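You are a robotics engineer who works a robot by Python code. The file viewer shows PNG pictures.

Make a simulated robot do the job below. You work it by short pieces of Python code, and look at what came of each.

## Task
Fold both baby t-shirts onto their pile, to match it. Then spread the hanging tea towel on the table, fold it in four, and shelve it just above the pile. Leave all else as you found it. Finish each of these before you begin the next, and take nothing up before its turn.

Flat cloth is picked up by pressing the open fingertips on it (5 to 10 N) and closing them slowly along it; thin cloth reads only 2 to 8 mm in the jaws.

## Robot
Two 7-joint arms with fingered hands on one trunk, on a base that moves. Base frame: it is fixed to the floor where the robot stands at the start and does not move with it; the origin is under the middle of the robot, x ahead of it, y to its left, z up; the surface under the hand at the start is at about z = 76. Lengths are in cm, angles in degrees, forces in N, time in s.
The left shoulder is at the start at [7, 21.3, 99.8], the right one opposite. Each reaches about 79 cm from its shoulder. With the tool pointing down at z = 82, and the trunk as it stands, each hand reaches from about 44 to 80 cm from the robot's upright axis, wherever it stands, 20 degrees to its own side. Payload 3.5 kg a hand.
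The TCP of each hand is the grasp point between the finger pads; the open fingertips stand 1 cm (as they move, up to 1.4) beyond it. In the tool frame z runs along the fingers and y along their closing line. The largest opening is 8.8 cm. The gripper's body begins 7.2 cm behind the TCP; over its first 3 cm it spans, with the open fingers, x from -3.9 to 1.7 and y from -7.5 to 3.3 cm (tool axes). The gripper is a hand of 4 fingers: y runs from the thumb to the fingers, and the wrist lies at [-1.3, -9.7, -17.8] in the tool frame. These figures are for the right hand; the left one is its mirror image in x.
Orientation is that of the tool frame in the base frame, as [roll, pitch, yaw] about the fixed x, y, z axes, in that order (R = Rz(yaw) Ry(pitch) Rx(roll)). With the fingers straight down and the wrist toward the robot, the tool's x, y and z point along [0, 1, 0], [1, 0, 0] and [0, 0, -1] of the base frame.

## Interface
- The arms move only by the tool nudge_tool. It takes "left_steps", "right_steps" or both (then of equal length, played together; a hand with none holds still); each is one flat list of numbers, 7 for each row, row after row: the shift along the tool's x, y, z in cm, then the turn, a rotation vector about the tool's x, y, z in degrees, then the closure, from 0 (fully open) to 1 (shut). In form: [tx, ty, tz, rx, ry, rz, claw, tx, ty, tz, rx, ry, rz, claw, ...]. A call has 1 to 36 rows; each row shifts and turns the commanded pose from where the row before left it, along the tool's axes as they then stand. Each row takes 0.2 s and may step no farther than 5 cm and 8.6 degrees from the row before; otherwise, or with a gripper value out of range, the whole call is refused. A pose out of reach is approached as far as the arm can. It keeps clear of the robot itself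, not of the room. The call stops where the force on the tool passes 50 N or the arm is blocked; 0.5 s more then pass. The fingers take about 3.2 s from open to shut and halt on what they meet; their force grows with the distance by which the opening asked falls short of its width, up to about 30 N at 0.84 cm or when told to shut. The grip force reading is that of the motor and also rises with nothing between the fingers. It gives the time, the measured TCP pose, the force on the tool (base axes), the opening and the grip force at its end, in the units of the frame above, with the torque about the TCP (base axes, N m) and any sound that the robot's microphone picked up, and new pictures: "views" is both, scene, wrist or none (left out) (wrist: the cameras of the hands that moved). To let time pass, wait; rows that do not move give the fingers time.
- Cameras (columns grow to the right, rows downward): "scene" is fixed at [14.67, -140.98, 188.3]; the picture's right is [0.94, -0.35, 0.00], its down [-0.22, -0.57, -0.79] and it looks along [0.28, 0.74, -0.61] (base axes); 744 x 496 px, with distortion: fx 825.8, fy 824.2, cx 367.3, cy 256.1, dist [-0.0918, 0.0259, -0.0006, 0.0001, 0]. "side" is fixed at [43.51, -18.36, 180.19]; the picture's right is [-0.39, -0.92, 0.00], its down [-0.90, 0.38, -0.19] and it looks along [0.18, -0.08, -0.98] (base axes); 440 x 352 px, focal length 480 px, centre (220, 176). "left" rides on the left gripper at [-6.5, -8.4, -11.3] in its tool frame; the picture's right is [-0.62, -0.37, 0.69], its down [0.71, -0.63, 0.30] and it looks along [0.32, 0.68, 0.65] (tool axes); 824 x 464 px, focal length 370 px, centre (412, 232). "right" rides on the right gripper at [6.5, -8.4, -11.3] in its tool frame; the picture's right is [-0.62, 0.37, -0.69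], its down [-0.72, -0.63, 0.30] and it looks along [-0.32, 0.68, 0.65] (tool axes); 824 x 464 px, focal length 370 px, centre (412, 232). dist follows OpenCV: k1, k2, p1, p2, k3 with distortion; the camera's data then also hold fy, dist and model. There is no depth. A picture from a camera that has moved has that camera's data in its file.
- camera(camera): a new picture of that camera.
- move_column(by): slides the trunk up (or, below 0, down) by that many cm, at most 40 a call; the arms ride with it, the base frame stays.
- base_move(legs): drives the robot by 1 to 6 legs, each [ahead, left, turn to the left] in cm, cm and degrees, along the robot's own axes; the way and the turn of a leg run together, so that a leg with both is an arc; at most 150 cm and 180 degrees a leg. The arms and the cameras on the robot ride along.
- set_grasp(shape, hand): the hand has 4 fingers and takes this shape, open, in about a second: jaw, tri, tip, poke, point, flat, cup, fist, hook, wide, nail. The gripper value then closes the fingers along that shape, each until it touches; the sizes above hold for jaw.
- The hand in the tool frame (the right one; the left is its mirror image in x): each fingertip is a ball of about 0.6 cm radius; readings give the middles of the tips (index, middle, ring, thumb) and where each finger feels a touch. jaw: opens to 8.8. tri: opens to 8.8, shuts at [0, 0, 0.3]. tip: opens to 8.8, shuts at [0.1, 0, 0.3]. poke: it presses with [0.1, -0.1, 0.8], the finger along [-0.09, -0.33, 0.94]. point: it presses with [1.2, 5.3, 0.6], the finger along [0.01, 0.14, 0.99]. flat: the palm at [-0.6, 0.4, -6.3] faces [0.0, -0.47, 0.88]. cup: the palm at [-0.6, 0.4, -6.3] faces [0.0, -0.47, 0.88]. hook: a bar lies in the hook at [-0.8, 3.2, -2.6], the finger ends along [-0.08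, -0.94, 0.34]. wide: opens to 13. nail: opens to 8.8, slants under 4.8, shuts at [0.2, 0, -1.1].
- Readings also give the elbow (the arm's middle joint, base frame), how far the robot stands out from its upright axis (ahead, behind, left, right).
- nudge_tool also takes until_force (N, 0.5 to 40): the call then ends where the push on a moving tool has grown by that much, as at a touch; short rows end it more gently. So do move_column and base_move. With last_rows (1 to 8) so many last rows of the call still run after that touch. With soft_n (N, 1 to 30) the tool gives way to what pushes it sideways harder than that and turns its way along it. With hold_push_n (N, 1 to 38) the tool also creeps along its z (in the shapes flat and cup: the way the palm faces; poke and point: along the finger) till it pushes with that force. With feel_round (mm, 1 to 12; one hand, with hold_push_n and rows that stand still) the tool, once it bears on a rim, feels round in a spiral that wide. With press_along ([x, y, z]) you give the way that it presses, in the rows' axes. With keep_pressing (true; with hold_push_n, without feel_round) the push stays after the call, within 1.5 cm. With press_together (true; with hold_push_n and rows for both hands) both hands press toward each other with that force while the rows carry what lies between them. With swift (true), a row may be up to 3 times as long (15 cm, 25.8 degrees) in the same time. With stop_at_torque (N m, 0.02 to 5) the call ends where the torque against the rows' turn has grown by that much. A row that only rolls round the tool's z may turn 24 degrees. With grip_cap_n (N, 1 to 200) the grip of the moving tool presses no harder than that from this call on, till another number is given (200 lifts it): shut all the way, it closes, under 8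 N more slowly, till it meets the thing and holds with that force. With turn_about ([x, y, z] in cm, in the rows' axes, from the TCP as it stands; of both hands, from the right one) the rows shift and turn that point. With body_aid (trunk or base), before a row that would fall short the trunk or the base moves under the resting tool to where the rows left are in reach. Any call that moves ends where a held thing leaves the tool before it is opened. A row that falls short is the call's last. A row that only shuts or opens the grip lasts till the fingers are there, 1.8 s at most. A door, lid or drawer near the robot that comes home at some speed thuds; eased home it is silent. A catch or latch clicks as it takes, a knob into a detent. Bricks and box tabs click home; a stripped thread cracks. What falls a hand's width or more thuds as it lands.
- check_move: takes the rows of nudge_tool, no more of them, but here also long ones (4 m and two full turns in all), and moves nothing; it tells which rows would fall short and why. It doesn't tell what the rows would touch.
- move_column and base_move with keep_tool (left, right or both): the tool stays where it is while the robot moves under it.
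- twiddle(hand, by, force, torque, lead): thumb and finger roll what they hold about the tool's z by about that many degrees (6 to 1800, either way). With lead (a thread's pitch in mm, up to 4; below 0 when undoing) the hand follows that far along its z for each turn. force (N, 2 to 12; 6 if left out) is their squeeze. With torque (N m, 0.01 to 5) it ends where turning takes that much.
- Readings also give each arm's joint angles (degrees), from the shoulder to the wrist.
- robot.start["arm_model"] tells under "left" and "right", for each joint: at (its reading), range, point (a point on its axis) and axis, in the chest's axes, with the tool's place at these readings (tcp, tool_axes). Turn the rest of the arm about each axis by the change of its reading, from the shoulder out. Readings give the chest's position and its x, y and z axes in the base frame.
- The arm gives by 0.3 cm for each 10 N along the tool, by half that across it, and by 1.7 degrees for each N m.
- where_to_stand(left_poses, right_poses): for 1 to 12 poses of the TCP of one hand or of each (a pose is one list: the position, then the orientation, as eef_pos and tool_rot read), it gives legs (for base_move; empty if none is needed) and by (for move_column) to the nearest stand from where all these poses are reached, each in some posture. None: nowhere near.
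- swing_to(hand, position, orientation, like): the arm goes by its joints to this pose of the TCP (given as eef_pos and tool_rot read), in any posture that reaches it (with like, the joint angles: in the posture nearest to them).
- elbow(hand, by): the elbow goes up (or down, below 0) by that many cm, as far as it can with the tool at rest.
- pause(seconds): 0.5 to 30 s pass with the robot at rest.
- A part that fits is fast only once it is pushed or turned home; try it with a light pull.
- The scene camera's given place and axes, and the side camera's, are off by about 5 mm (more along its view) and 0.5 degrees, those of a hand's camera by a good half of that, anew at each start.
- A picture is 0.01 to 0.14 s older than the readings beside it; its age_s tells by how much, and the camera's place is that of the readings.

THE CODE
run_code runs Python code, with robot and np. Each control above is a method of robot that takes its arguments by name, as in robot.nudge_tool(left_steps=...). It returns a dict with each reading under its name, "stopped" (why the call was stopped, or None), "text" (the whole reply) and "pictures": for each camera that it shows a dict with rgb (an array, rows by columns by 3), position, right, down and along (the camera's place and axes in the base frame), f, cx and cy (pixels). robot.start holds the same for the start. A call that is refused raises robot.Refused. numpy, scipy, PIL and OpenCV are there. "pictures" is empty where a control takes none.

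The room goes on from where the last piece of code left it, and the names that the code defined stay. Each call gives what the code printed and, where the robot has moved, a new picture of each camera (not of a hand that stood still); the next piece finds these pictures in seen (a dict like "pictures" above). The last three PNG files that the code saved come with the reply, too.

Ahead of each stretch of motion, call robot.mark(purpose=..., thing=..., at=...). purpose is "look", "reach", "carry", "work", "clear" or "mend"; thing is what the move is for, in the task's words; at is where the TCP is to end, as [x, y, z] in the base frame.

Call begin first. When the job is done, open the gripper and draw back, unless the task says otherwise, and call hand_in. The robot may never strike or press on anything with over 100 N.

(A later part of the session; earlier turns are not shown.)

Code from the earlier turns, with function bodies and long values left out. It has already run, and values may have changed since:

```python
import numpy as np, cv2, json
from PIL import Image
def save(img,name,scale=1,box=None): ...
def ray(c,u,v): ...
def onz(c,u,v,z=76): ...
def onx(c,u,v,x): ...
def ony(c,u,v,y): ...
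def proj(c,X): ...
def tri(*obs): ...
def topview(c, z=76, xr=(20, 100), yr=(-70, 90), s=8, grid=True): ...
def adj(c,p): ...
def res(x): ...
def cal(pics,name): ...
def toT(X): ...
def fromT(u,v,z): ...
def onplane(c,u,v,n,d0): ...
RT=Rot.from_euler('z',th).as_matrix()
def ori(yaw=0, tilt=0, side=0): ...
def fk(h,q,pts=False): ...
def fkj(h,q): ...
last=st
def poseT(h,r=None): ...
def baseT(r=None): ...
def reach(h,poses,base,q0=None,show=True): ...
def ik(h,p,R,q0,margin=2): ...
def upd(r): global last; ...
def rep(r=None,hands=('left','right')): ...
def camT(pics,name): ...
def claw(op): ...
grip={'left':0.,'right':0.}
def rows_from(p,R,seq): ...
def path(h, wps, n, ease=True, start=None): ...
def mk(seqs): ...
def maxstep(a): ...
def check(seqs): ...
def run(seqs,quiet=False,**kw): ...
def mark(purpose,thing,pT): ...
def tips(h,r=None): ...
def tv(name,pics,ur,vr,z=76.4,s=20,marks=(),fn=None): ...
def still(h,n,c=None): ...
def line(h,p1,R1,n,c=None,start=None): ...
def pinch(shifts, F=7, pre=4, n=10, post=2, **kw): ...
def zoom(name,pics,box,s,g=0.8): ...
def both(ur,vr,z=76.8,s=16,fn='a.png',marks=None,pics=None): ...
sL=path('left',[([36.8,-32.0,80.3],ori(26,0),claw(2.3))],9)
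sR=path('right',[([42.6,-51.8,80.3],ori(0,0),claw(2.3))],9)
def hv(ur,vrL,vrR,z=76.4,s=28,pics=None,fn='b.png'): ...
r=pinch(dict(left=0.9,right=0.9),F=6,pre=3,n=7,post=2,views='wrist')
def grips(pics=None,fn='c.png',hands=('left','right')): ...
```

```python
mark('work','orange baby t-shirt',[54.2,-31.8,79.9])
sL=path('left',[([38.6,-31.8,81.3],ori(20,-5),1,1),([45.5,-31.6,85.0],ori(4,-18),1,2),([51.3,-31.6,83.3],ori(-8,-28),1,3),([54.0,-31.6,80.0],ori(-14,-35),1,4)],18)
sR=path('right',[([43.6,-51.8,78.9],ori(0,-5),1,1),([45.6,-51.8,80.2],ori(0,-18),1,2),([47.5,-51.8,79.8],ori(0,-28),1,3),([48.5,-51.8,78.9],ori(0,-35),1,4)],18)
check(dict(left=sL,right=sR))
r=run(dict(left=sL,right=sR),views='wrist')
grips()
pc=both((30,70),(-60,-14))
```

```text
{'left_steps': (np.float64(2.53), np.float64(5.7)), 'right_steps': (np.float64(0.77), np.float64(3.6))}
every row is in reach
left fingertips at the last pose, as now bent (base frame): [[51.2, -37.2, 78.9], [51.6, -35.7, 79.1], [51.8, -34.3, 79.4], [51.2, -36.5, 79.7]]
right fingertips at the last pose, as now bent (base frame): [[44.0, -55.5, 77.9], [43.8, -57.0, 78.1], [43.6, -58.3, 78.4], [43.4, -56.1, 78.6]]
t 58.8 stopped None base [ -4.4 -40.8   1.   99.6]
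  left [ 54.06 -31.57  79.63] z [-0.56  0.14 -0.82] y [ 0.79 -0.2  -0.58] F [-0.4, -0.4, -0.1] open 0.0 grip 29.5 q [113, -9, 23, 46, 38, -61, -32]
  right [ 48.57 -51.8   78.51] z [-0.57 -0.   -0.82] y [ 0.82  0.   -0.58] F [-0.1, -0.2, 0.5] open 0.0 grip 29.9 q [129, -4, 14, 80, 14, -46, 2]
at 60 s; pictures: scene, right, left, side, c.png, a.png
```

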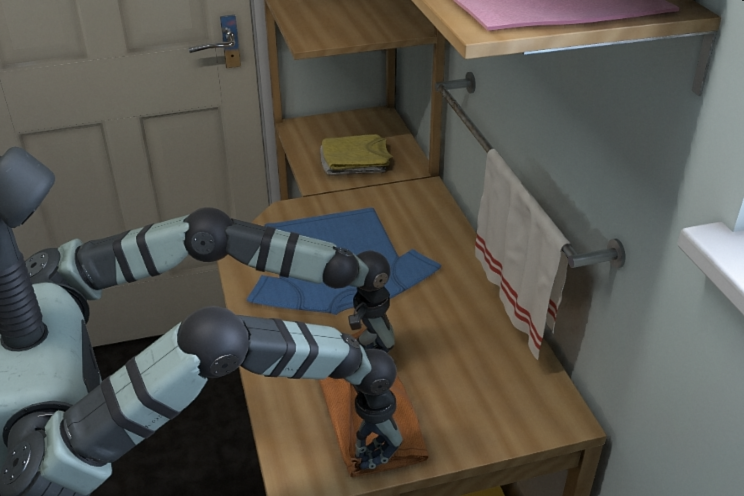

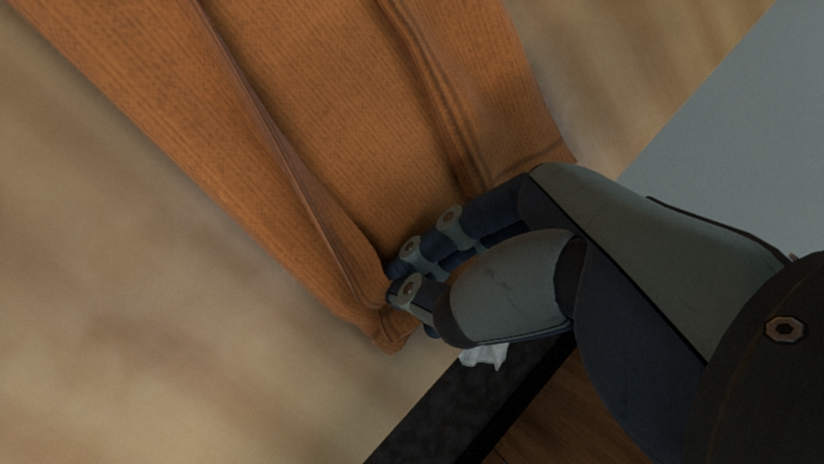

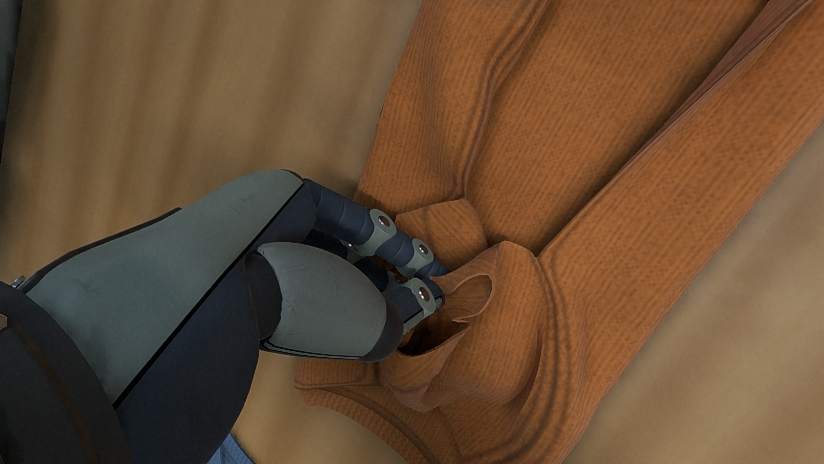

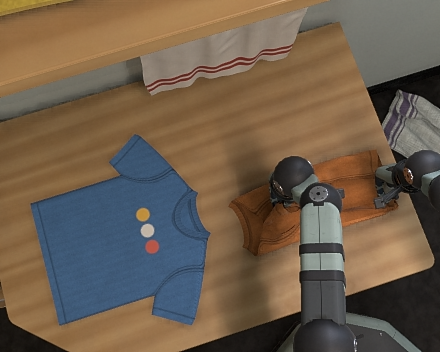

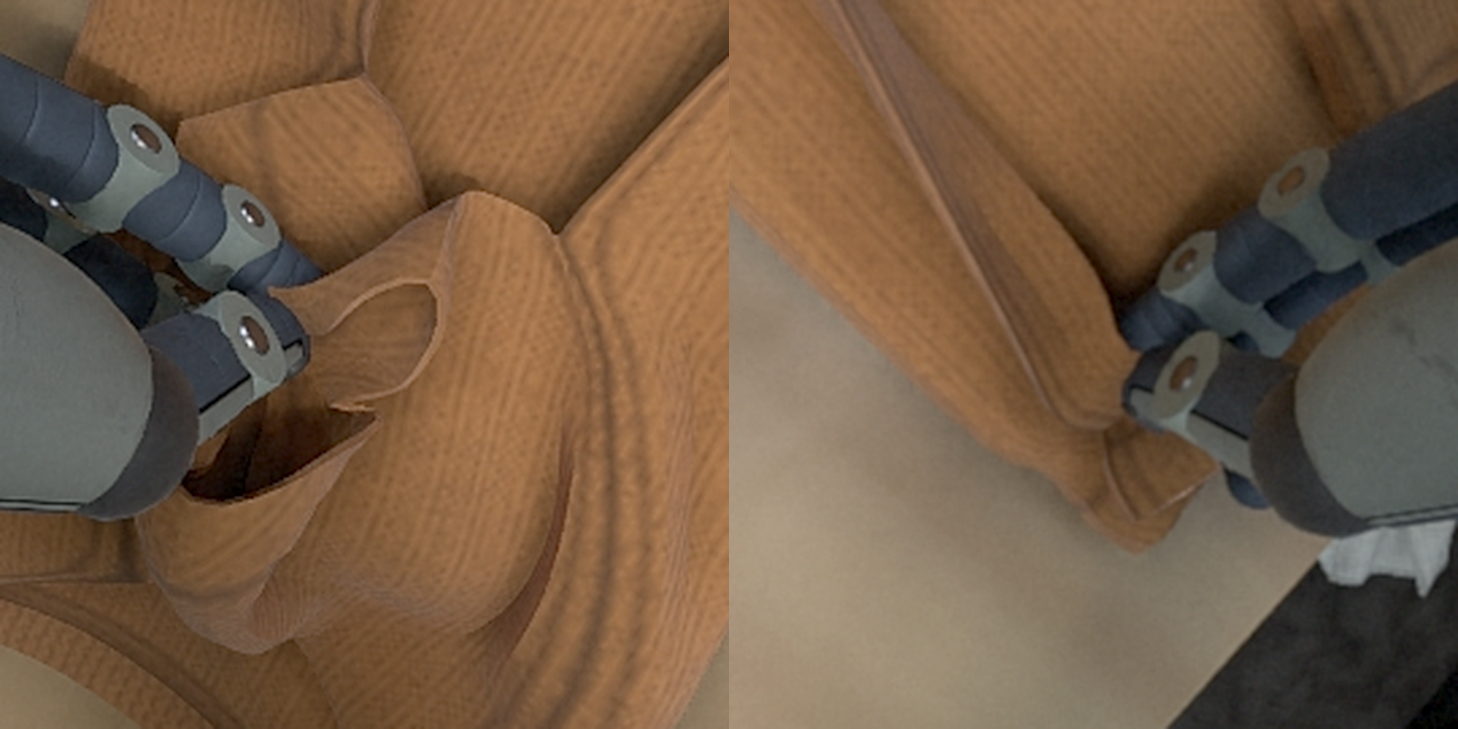

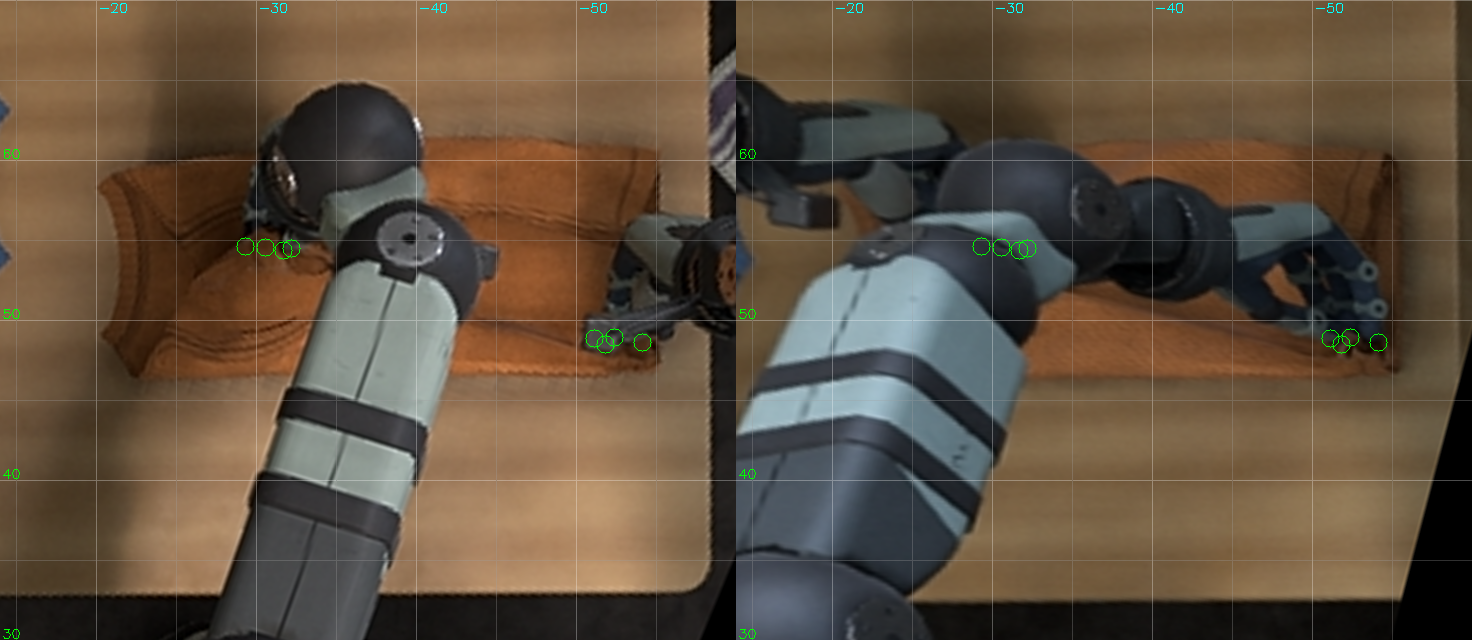

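```python
mark('clear','orange baby t-shirt',[58,-27,88])
sL=path('left',[([57.5,-31.6,80.0],ori(-12,-20),claw(3.0),6),([59,-30.5,83],ori(-10,-8),claw(3.2),9),([56,-24,91],ori(-10,0),claw(3.2),14)],14,ease=False)
sR=path('right',[([51.6,-51.8,78.8],ori(0,-18),claw(3.0),6),([53,-52.5,82],ori(3,-8),claw(3.2),9),([50,-56,88],ori(10,0),claw(3.2),14)],14,ease=False)
r=run(dict(left=sL,right=sR),views='wrist')
hv((40,66),(-44,-16),(-58,-34),z=77)
pc=both((30,70),(-60,-14))
```

```text
t 63.7 stopped None base [ -4.4 -40.8   1.   99.7]
  left [ 55.92 -24.01  91.03] z [-0. -0. -1.] y [ 0.99 -0.17 -0.  ] F [-0.1, -0.1, 0.0] open 3.22 grip 0.1 q [139, 22, 37, 90, 36, -14, -29]
  right [ 49.94 -55.95  87.98] z [ 0.    0.01 -1.  ] y [0.99 0.17 0.  ] F [0.1, 0.0, -0.3] open 3.13 grip 0.1 q [154, 6, 11, 111, 7, -6, -9]
at 64 s; pictures: scene, right, left, side, b.png, a.png
```

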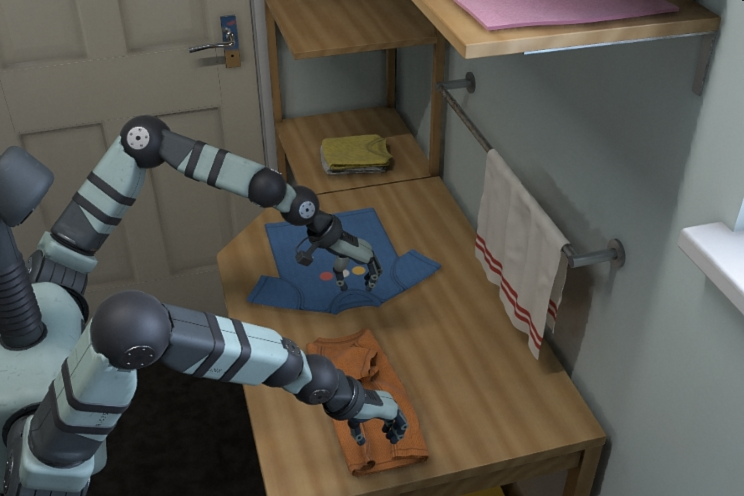

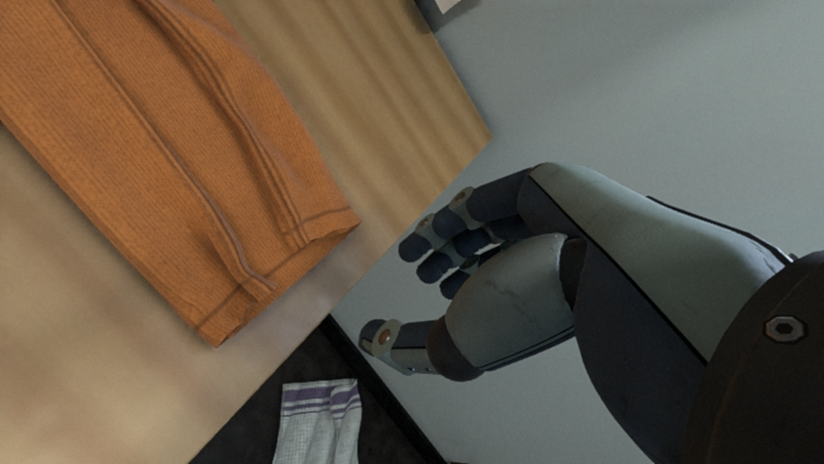

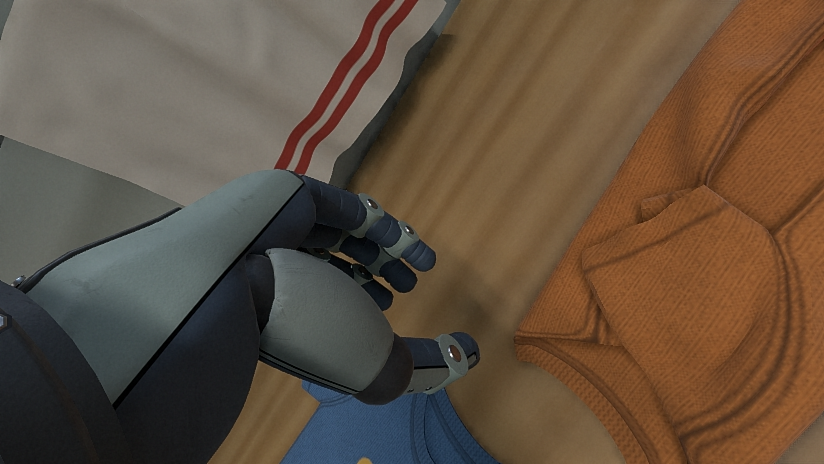

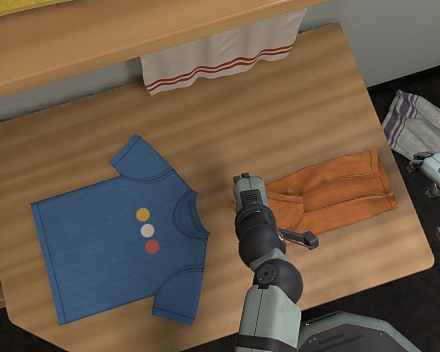

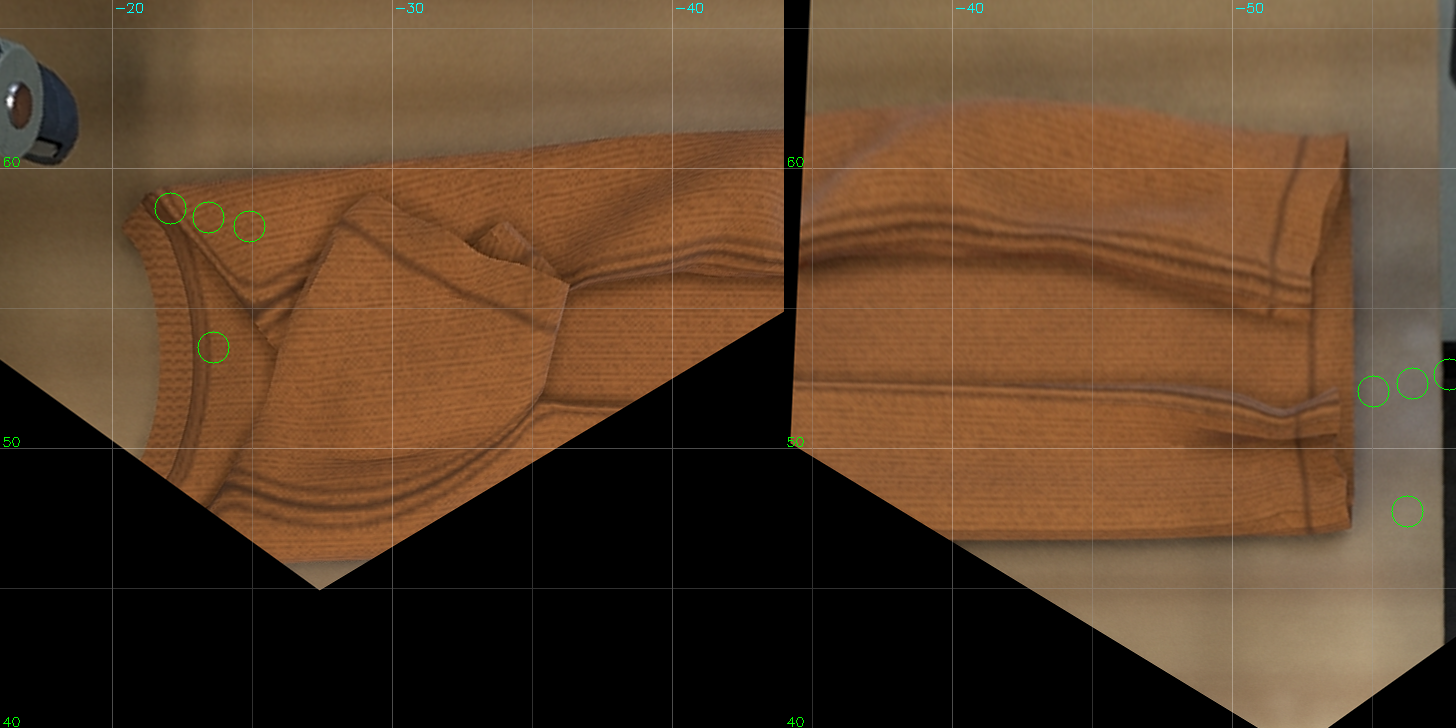

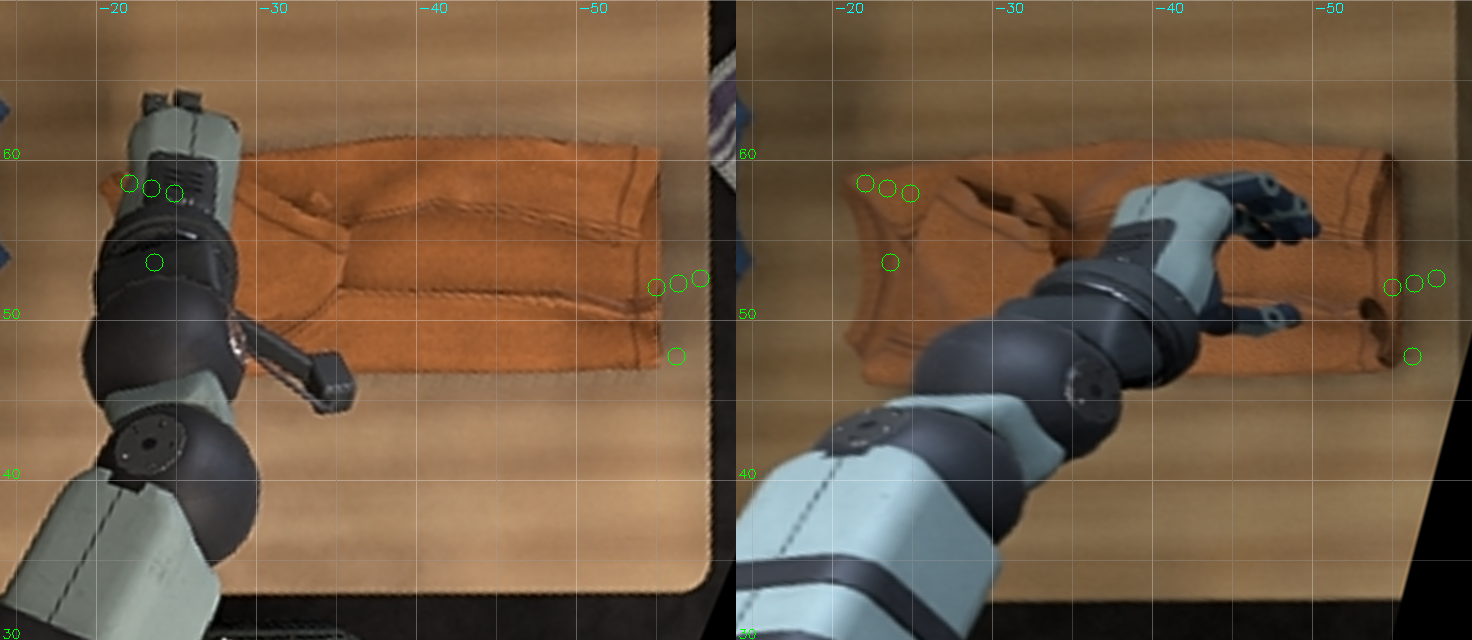

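```python
arc=[(-52.8,77.3,0),(-50,83,5),(-44.5,89,10),(-38,91.3,15),(-31,88.8,22),(-26,84,27),(-23.6,80.3,30)]
for b in ([-4.4,-40.8,1,99.7],[2,-37,0,99.7],[4,-35,0,99.7]):
    print(b)
    reach('left',[([58.3,v,z],ori(-75,t)) for v,z,t in arc[::3]],b)
    reach('right',[([49.3,v,z],ori(75,-t)) for v,z,t in arc[::3]],b)
def handpts(h,p,R):
    s=1 if h=='right' else -1
    L=[((6.5,-8.4,-11.3),2.2),((4,-7.8,-13),1.2),((-1.3,-9.7,-17.8),4.5),((-1.3,-6.4,-13.4),4.0),((-1,-3,-9.5),3.2),((-1,0,-7),3.0),((-1,3,-4),2.5),((0,-4,-5),1.8),((-1,0.5,-1),2)]
    return [(np.array(p)+R@np.array([s*a[0],a[1],a[2]]),r) for a,r in L]
def gap(pL,RL,pR,RR):
    return min((round(np.linalg.norm(a-b)-ra-rb,1),i,j) for i,(a,ra) in enumerate(handpts('left',pL,RL)) for j,(b,rb) in enumerate(handpts('right',pR,RR)))
for yl,yr in((-75,75),(-90,90),(-80,60),(-90,75)):
    print(yl,yr,[gap([58.3,v,z],ori(yl,t),[49.3,v,z],ori(yr,-t)) for v,z,t in arc[::2]])
```

```text
[-4.4, -40.8, 1, 99.7]
l [ 58.3 -52.8  77.3] err 0.4 1.8 [ 91. -21.  32.  13.  -1. -56. -60.] elbow [ 29. -31.  98.] wrist [ 56. -43.  95.]
l [ 58.3 -38.   91.3] err 0.0 0.0 [117.   8.  24.  51. -38. -47. -42.] elbow [ 29. -16. 111.] wrist [ 56. -24. 106.]
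l [ 58.3 -23.6  80.3] err 0.0 0.0 [ 92.  30.  40.  41. -48. -56. -60.] elbow [28. -6. 98.] wrist [55. -7. 91.]
r [ 49.3 -52.8  77.3] err 0.0 0.0 [127.  14.   6.  89. -27. -29. -67.] elbow [ 28. -68. 115.] wrist [ 48. -62.  95.]
r [ 49.3 -38.   91.3] err 0.0 0.0 [136.  -6.  26.  70.  -6. -54. -47.] elbow [ 25. -57. 119.] wrist [ 49. -43. 111.]
r [ 49.3 -23.6  80.3] err 2.2 14.3 [112. -21.  52.  48.  40. -40. -73.] elbow [ 28. -49. 108.] wrist [ 47. -30. 100.]
[2, -37, 0, 99.7]
l [ 58.3 -52.8  77.3] err 0.0 0.0 [106. -14.  45.  50.  11. -35. -64.] elbow [ 36. -25. 105.] wrist [ 57. -43.  95.]
l [ 58.3 -38.   91.3] err 0.0 0.0 [124.  21.  49.  82.   3. -34. -70.] elbow [ 33.  -7. 114.] wrist [ 56. -24. 106.]
l [ 58.3 -23.6  80.3] err 0.0 0.0 [106.  44.  43.  82. -17. -40. -88.] elbow [ 31.   4. 104.] wrist [55. -7. 91.]
r [ 49.3 -52.8  77.3] err 0.0 0.0 [135.  19.   2. 106. -25. -24. -77.] elbow [ 30. -68. 118.] wrist [ 48. -62.  95.]
r [ 49.3 -38.   91.3] err 0.0 0.0 [147.   1.  29.  93.  -2. -45. -51.] elbow [ 27. -57. 123.] wrist [ 49. -43. 111.]
r [ 49.3 -23.6  80.3] err 0.7 4.6 [114. -21.  61.  55.  56. -38. -78.] elbow [ 34. -45. 110.] wrist [ 50. -25. 101.]
[4, -35, 0, 99.7]
l [ 58.3 -52.8  77.3] err 0.0 0.0 [107. -16.  48.  53.  14. -31. -64.] elbow [ 38. -24. 106.] wrist [ 57. -43.  95.]
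l [ 58.3 -38.   91.3] err 0.0 0.0 [124.  21.  52.  87.   7. -30. -70.] elbow [ 35.  -5. 114.] wrist [ 56. -24. 106.]
l [ 58.3 -23.6  80.3] err 0.0 0.0 [108.  46.  44.  90. -13. -35. -91.] elbow [ 32.   6. 104.] wrist [55. -7. 91.]
r [ 49.3 -52.8  77.3] err 0.0 0.0 [138.  22.  -2. 111. -24. -24. -81.] elbow [ 31. -67. 118.] wrist [ 48. -62.  95.]
r [ 49.3 -38.   91.3] err 0.0 0.0 [151.   5.  28. 100.  -1. -42. -53.] elbow [ 27. -57. 124.] wrist [ 49. -43. 111.]
r [ 49.3 -23.6  80.3] err 0.0 0.3 [118. -21.  58.  61.  55. -41. -75.] elbow [ 35. -43. 111.] wrist [ 51. -24. 101.]
-75 75 [(np.float64(2.1), 7, 6), (np.float64(1.8), 7, 6), (np.float64(1.4), 7, 6), (np.float64(1.2), 5, 5)]
-90 90 [(np.float64(3.0), 5, 5), (np.float64(3.0), 5, 5), (np.float64(3.0), 5, 5), (np.float64(3.0), 5, 5)]
-80 60 [(np.float64(2.0), 7, 6), (np.float64(1.6), 7, 6), (np.float64(1.2), 7, 6), (np.float64(0.8), 5, 5)]
-90 75 [(np.float64(3.0), 5, 5), (np.float64(2.7), 5, 5), (np.float64(2.4), 5, 5), (np.float64(2.1), 5, 5)]
at 64 s; pictures: none, as the robot has not moved
```

```python
mark('reach','orange baby t-shirt',[53.8,-53,77.6])
r=upd(robot.base_move(legs=[[8.6,7.3,0]])); rep()
c=claw(2.4)
sL=path('left',[([61,-40,88],ori(-65,0),c,2),([58.4,-53.3,81],ori(-85,0),c,3.5)],17)
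sR=path('right',[([50,-54,85],ori(65,0),c,2),([49.2,-53.6,81],ori(80,0),c,3.5)],17)
print(min(gap(a[0],a[1],b[0],b[1]) for a,b in zip(sL,sR)))
check(dict(left=sL,right=sR))
```

```text
t 65.6 stopped None base [  3.7 -33.3   0.9  99.7]
  left [ 64.35 -16.69  91.1 ] z [-0. -0. -1.] y [ 0.99 -0.17 -0.  ] F [-0.7, -0.1, 0.2] open 3.22 grip 0.1 q [139, 21, 37, 90, 36, -14, -29]
  right [ 58.41 -48.6   88.03] z [ 0.    0.01 -1.  ] y [0.99 0.17 0.  ] F [0.2, 0.2, 0.0] open 3.14 grip 0.1 q [154, 6, 11, 111, 7, -6, -9]
(np.float64(3.2), 5, 5)
{'left_steps': (np.float64(2.88), np.float64(7.08)), 'right_steps': (np.float64(1.4), np.float64(7.11))}
every row is in reach
left fingertips at the last pose, as now bent (base frame): [[52.8, -60.6, 80.6], [54.2, -60.6, 80.6], [55.6, -60.6, 80.9], [53.4, -56.1, 80.7]]
right fingertips at the last pose, as now bent (base frame): [[44.2, -55.6, 80.6], [45.6, -56.0, 80.6], [46.9, -56.2, 80.9], [43.5, -60.0, 80.6]]
at 66 s; pictures: scene, right, left, side
```

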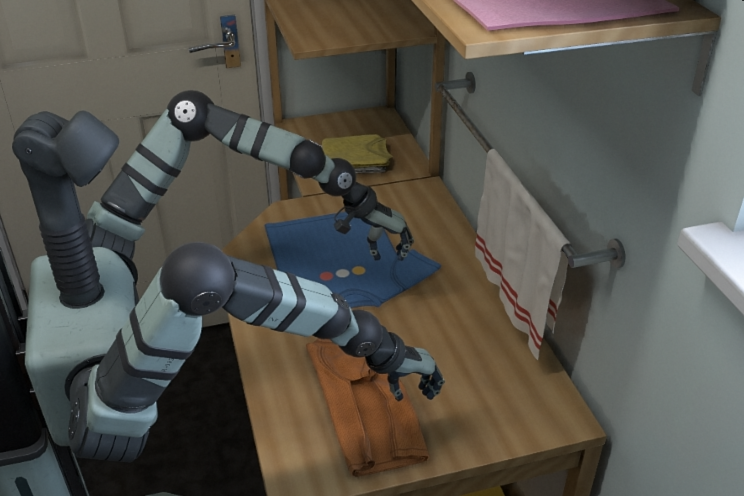

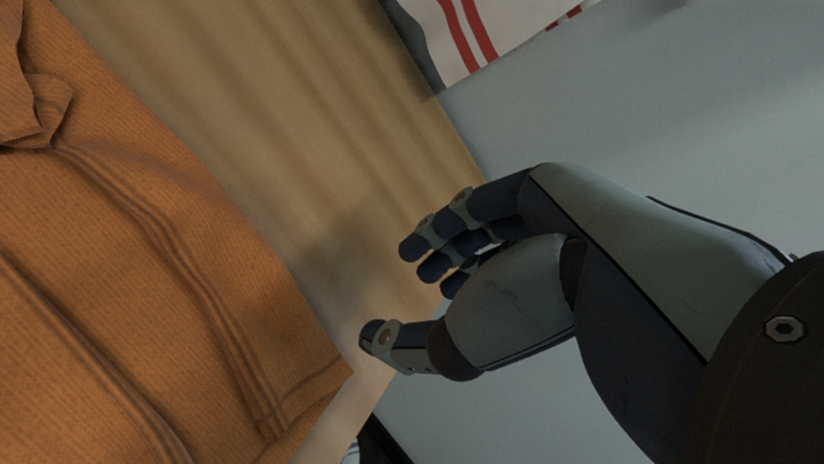

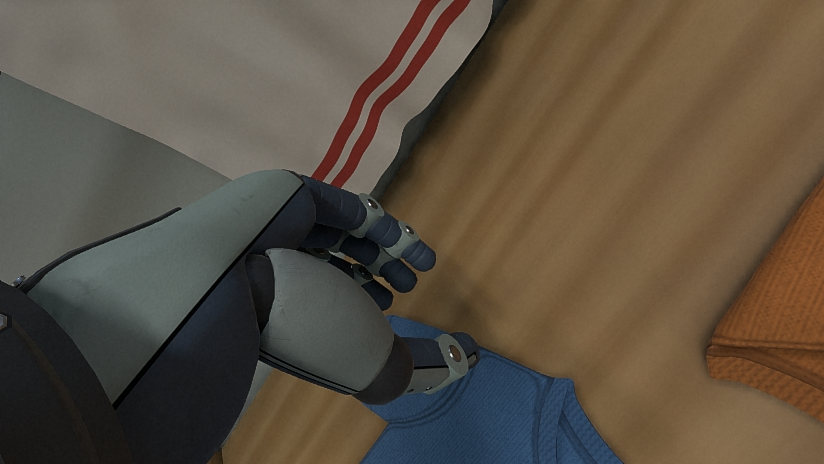

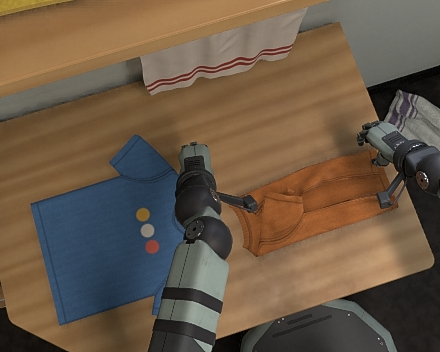

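```python
r=run(dict(left=sL,right=sR),views='wrist')
hv((42,66),(-60,-40),(-60,-40),z=76.8,s=32)
pc=both((30,70),(-60,-14))
print(tips('left').round(1),tips('right').round(1))
```

```text
t 70.2 stopped None base [  3.7 -33.3   0.9  99.7]
  left [ 58.54 -53.27  80.95] z [-0.  0. -1.] y [ 0.09 -1.   -0.  ] F [-0.5, 0.2, -0.1] open 2.42 grip 0.1 q [107, -22, 42, 40, 4, -47, -62]
  right [ 49.27 -53.58  80.97] z [-0.  0. -1.] y [ 0.17  0.99 -0.  ] F [0.3, -0.2, 0.0] open 2.48 grip 0.1 q [146, 25, -5, 110, -24, -34, -84]
[[ 58.3 -55.2  80.5]
 [ 59.6 -55.   80.7]
 [ 61.  -54.9  81. ]
 [ 58.4 -51.4  80.8]] [[ 49.1 -51.7  80.6]
 [ 50.5 -51.9  80.7]
 [ 51.8 -52.2  80.9]
 [ 49.  -55.5  80.7]]
at 70 s; pictures: scene, right, left, side, b.png, a.png
```

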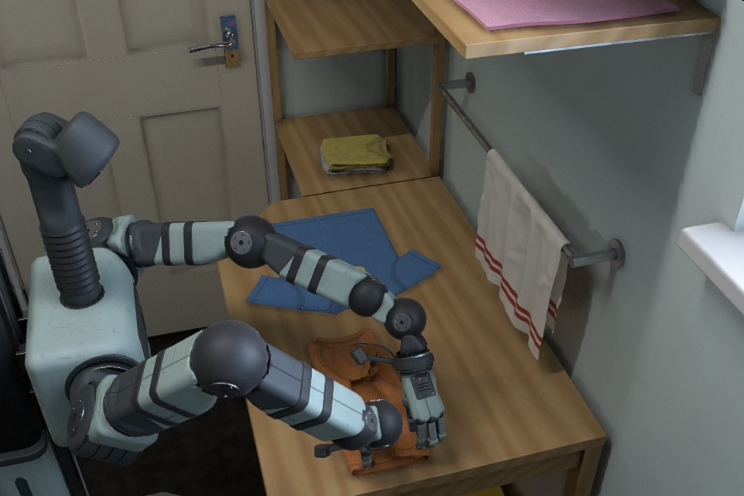

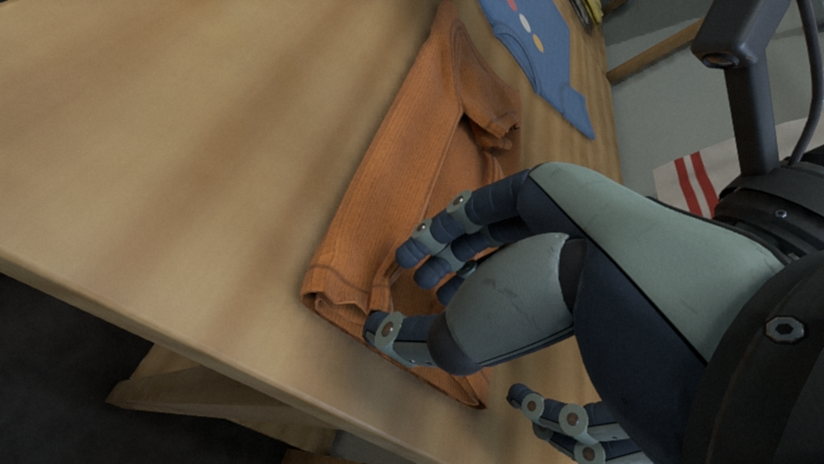

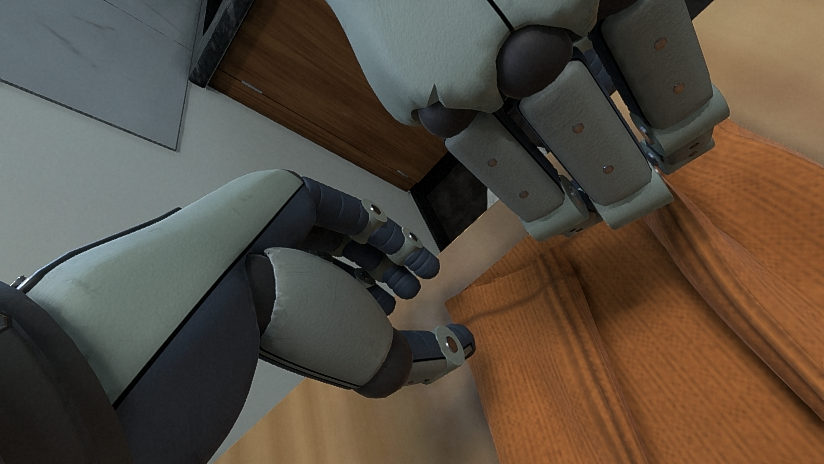

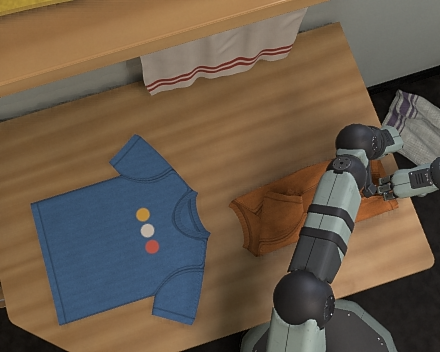

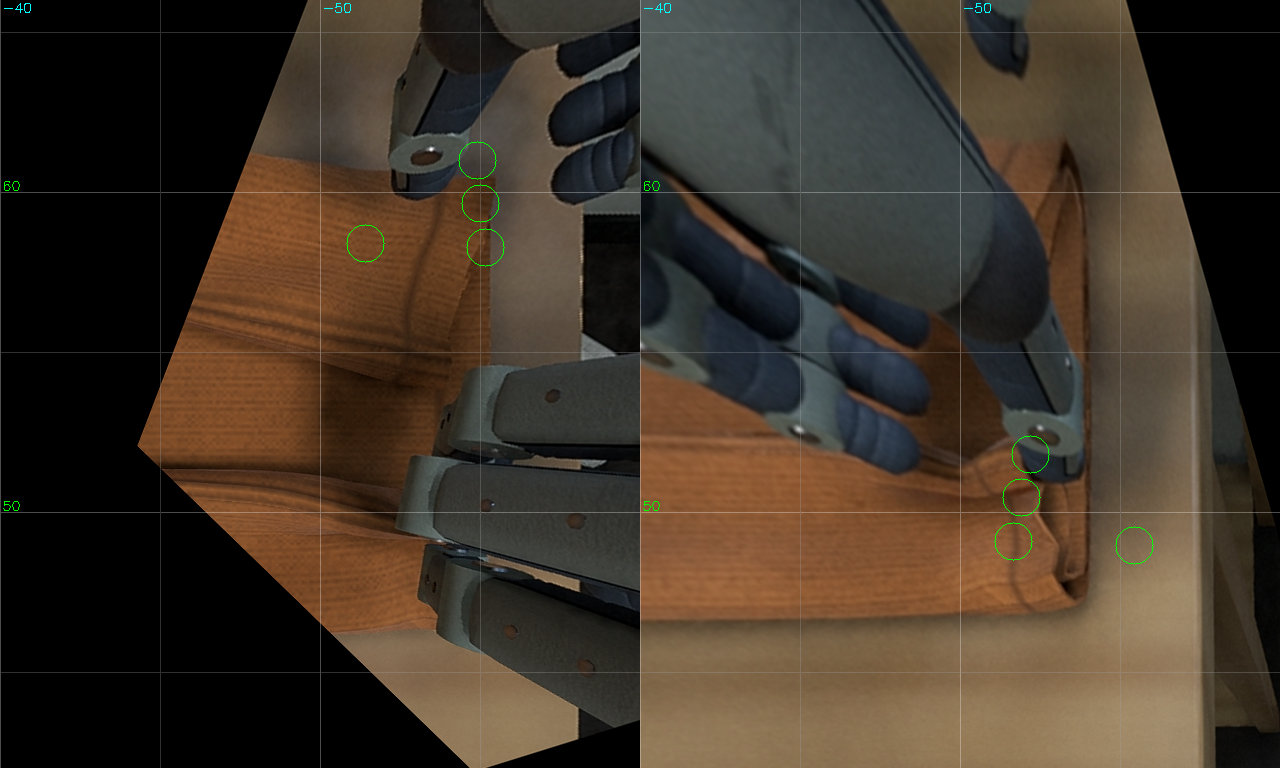

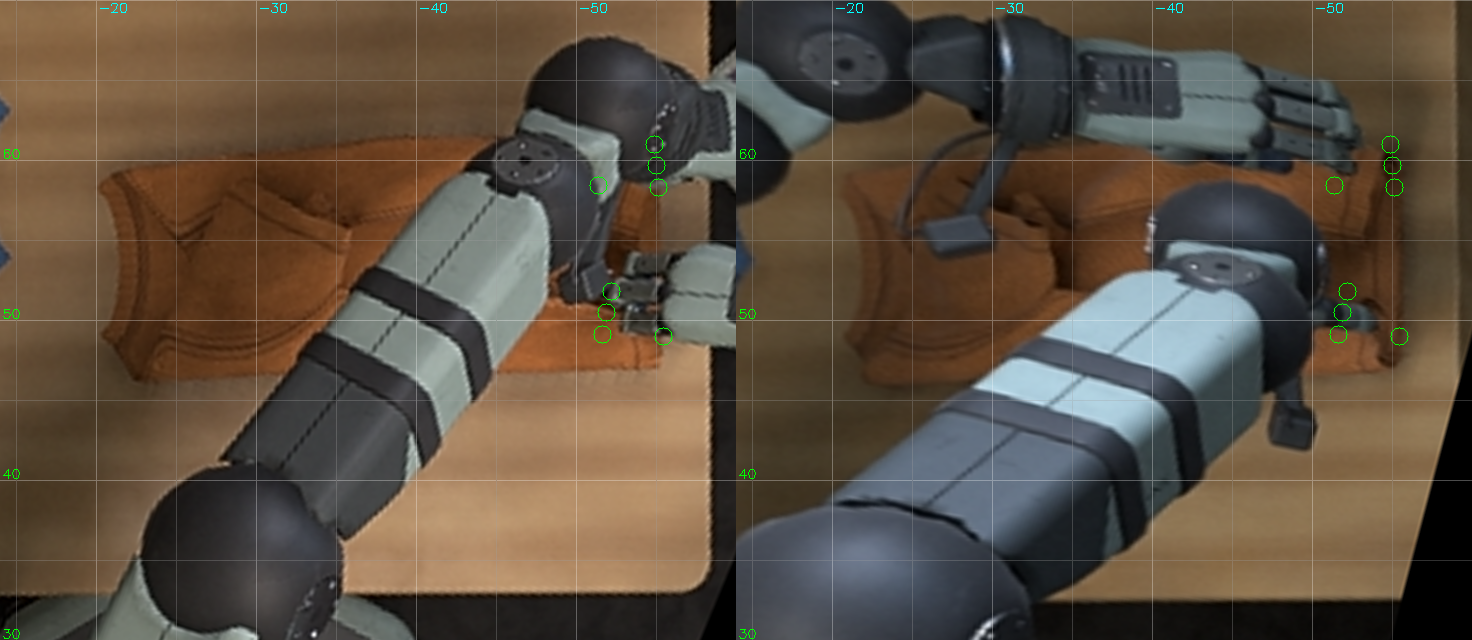

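```python
ims=[]
for h,box in(('left',(340,210,500,390)),('right',(340,210,500,390))):
    c=camT(last['pictures'],h); uv=proj(c,tips(h)); im=np.array(zoom(h,last['pictures'],box,4.5,0.6))
    for p,X in zip(uv,tips(h)):
        w=(X-c['position'])@c['along']
        cv2.circle(im,(int((p[0]-box[0])*4.5),int((p[1]-box[1])*4.5)),int(0.6/w*370*4.5),(0,255,0),1)
    ims.append(im); print(h,uv.round(0))
Image.fromarray(np.hstack(ims)).save('c.png')
cR=camT(last['pictures'],'right'); cL=camT(last['pictures'],'left')
for z in(76,76.4): print(z,'R table edge',onz(cR,200,335,z),'hem',onz(cR,302,301,z),onz(cR,486,408,z),'L edge',onz(cL,440,252,z),onz(cL,445,301,z))
```

```text
left [[427. 264.]
 [406. 284.]
 [384. 302.]
 [454. 338.]]
right [[396. 263.]
 [417. 283.]
 [438. 303.]
 [367. 339.]]
76 R table edge [ 44.5829384 -56.9028601  76.       ] hem [ 47.67726551 -53.51361725  76.        ] [ 62.62943445 -52.92430187  76.        ] L edge [ 59.7078676  -58.87385478  76.        ] [ 60.82908464 -55.99877481  76.        ]
76.4 R table edge [ 44.50732968 -56.99666283  76.4       ] hem [ 47.52613935 -53.69013487  76.4       ] [ 62.11339874 -53.1152018   76.4       ] L edge [ 59.50477608 -58.54668251  76.4       ] [ 60.59856273 -55.74194088  76.4       ]
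at 70 s; pictures: c.png
```

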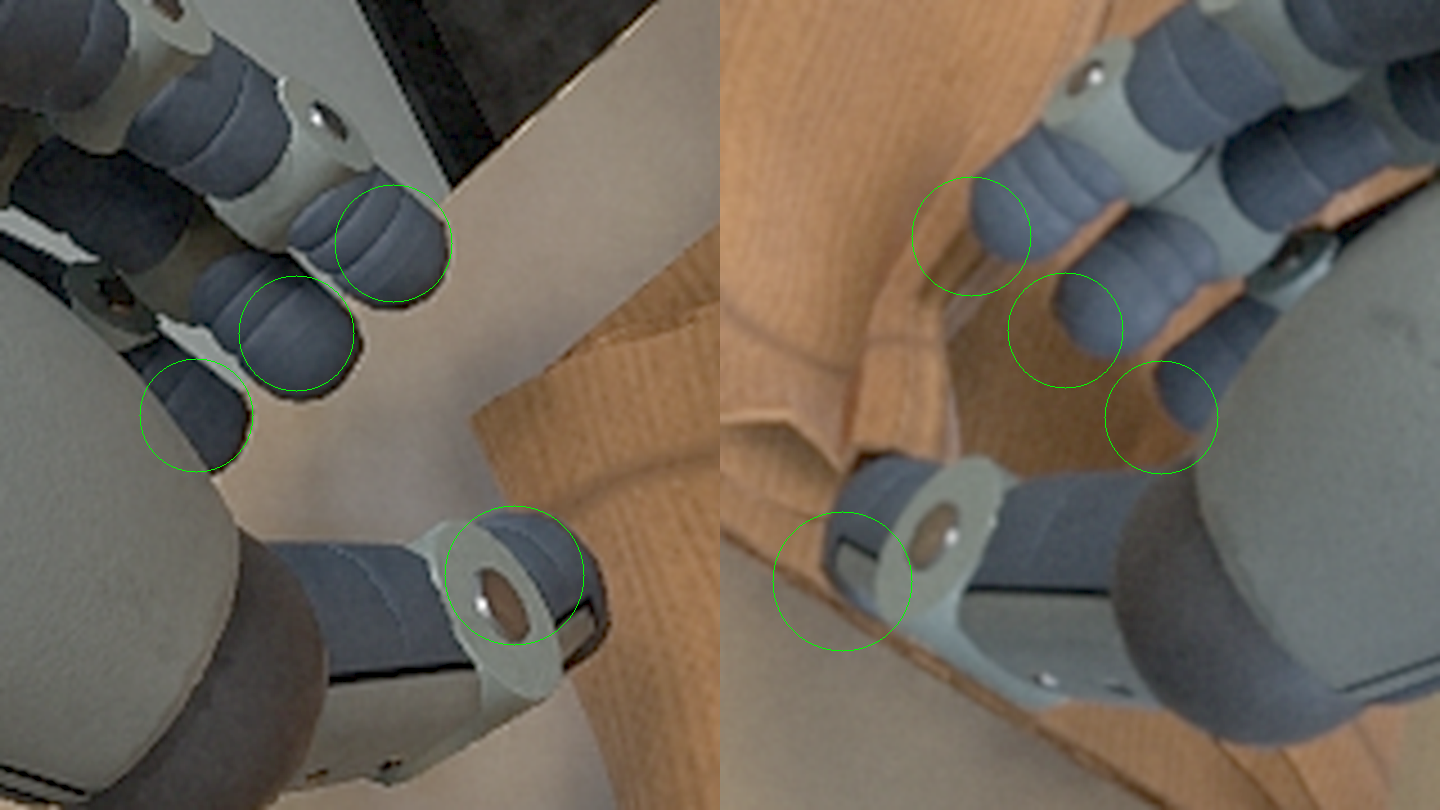

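```python
HC={'left':(-0.1,-0.08),'right':(-0.55,0.40)}
def camT(pics,name):
    c=dict(cal(pics,name))
    if name in HC: c['position']=np.array(c['position'])+HC[name][0]*np.array(c['right'])+HC[name][1]*np.array(c['down'])
    for k in('position','right','down','along'): c[k]=RT.T@np.array(c[k])
    return c
sL=path('left',[([58.2,-53.7,79.2],ori(-85),grip['left'],1),([58.2,-53.7,77.0],ori(-85),grip['left'],2.2)],8,ease=False)
sR=path('right',[([48.9,-52.7,79.2],ori(80),grip['right'],1),([48.9,-52.7,77.0],ori(80),grip['right'],2.2)],8,ease=False)
r=run(dict(left=sL,right=sR),until_force=3)
r=pinch(dict(left=-1.3,right=1.0),F=6,pre=3,n=7,post=2,views='wrist')
print(r['left_fingertips'],r['right_fingertips'])
grips()
pc=both((30,70),(-60,-14))
```

```text
t 72.5 stopped stopped in row 8 (right hand): the force on the tool changed by as much as was asked; the commanded pose now lies on the row's line, as far along as the tool got base [  3.7 -33.3   0.9  99.7]
  left [ 58.14 -53.66  77.66] z [-0.  0. -1.] y [ 0.09 -1.   -0.  ] F [-0.3, 0.5, 0.5] open 2.42 grip 0.0 q [104, -23, 40, 39, 3, -45, -62]
  right [ 48.88 -52.64  77.87] z [ 0.  0. -1.] y [0.17 0.99 0.  ] F [-0.3, -0.1, 2.1] open 2.41 grip 0.0 q [141, 24, -4, 111, -24, -29, -87]
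t 75.4 stopped None base [  3.7 -33.3   0.9  99.7]
  left [ 57.98 -52.49  77.31] z [ 0.   -0.01 -1.  ] y [ 0.08 -1.    0.01] F [-1.6, -1.2, 6.0] open 0.49 grip 29.5 q [105, -20, 40, 45, 2, -42, -63]
  right [ 49.07 -51.65  77.71] z [ 0.  0. -1.] y [0.17 0.99 0.01] F [1.4, -0.8, 6.5] open 0.35 grip 30.2 q [140, 24, -2, 111, -24, -28, -86]
[[-0.53, 0.89, 0.35], [0.94, 0.91, 0.31], [2.27, 0.28, 0.08], [-0.1, -0.29, -0.07]] [[0.52, 0.87, 0.29], [-1.07, 0.38, 0.23], [-2.32, 0.28, -0.05], [0.09, 0.27, -0.18]]
at 76 s; pictures: scene, right, left, side, c.png, a.png
```

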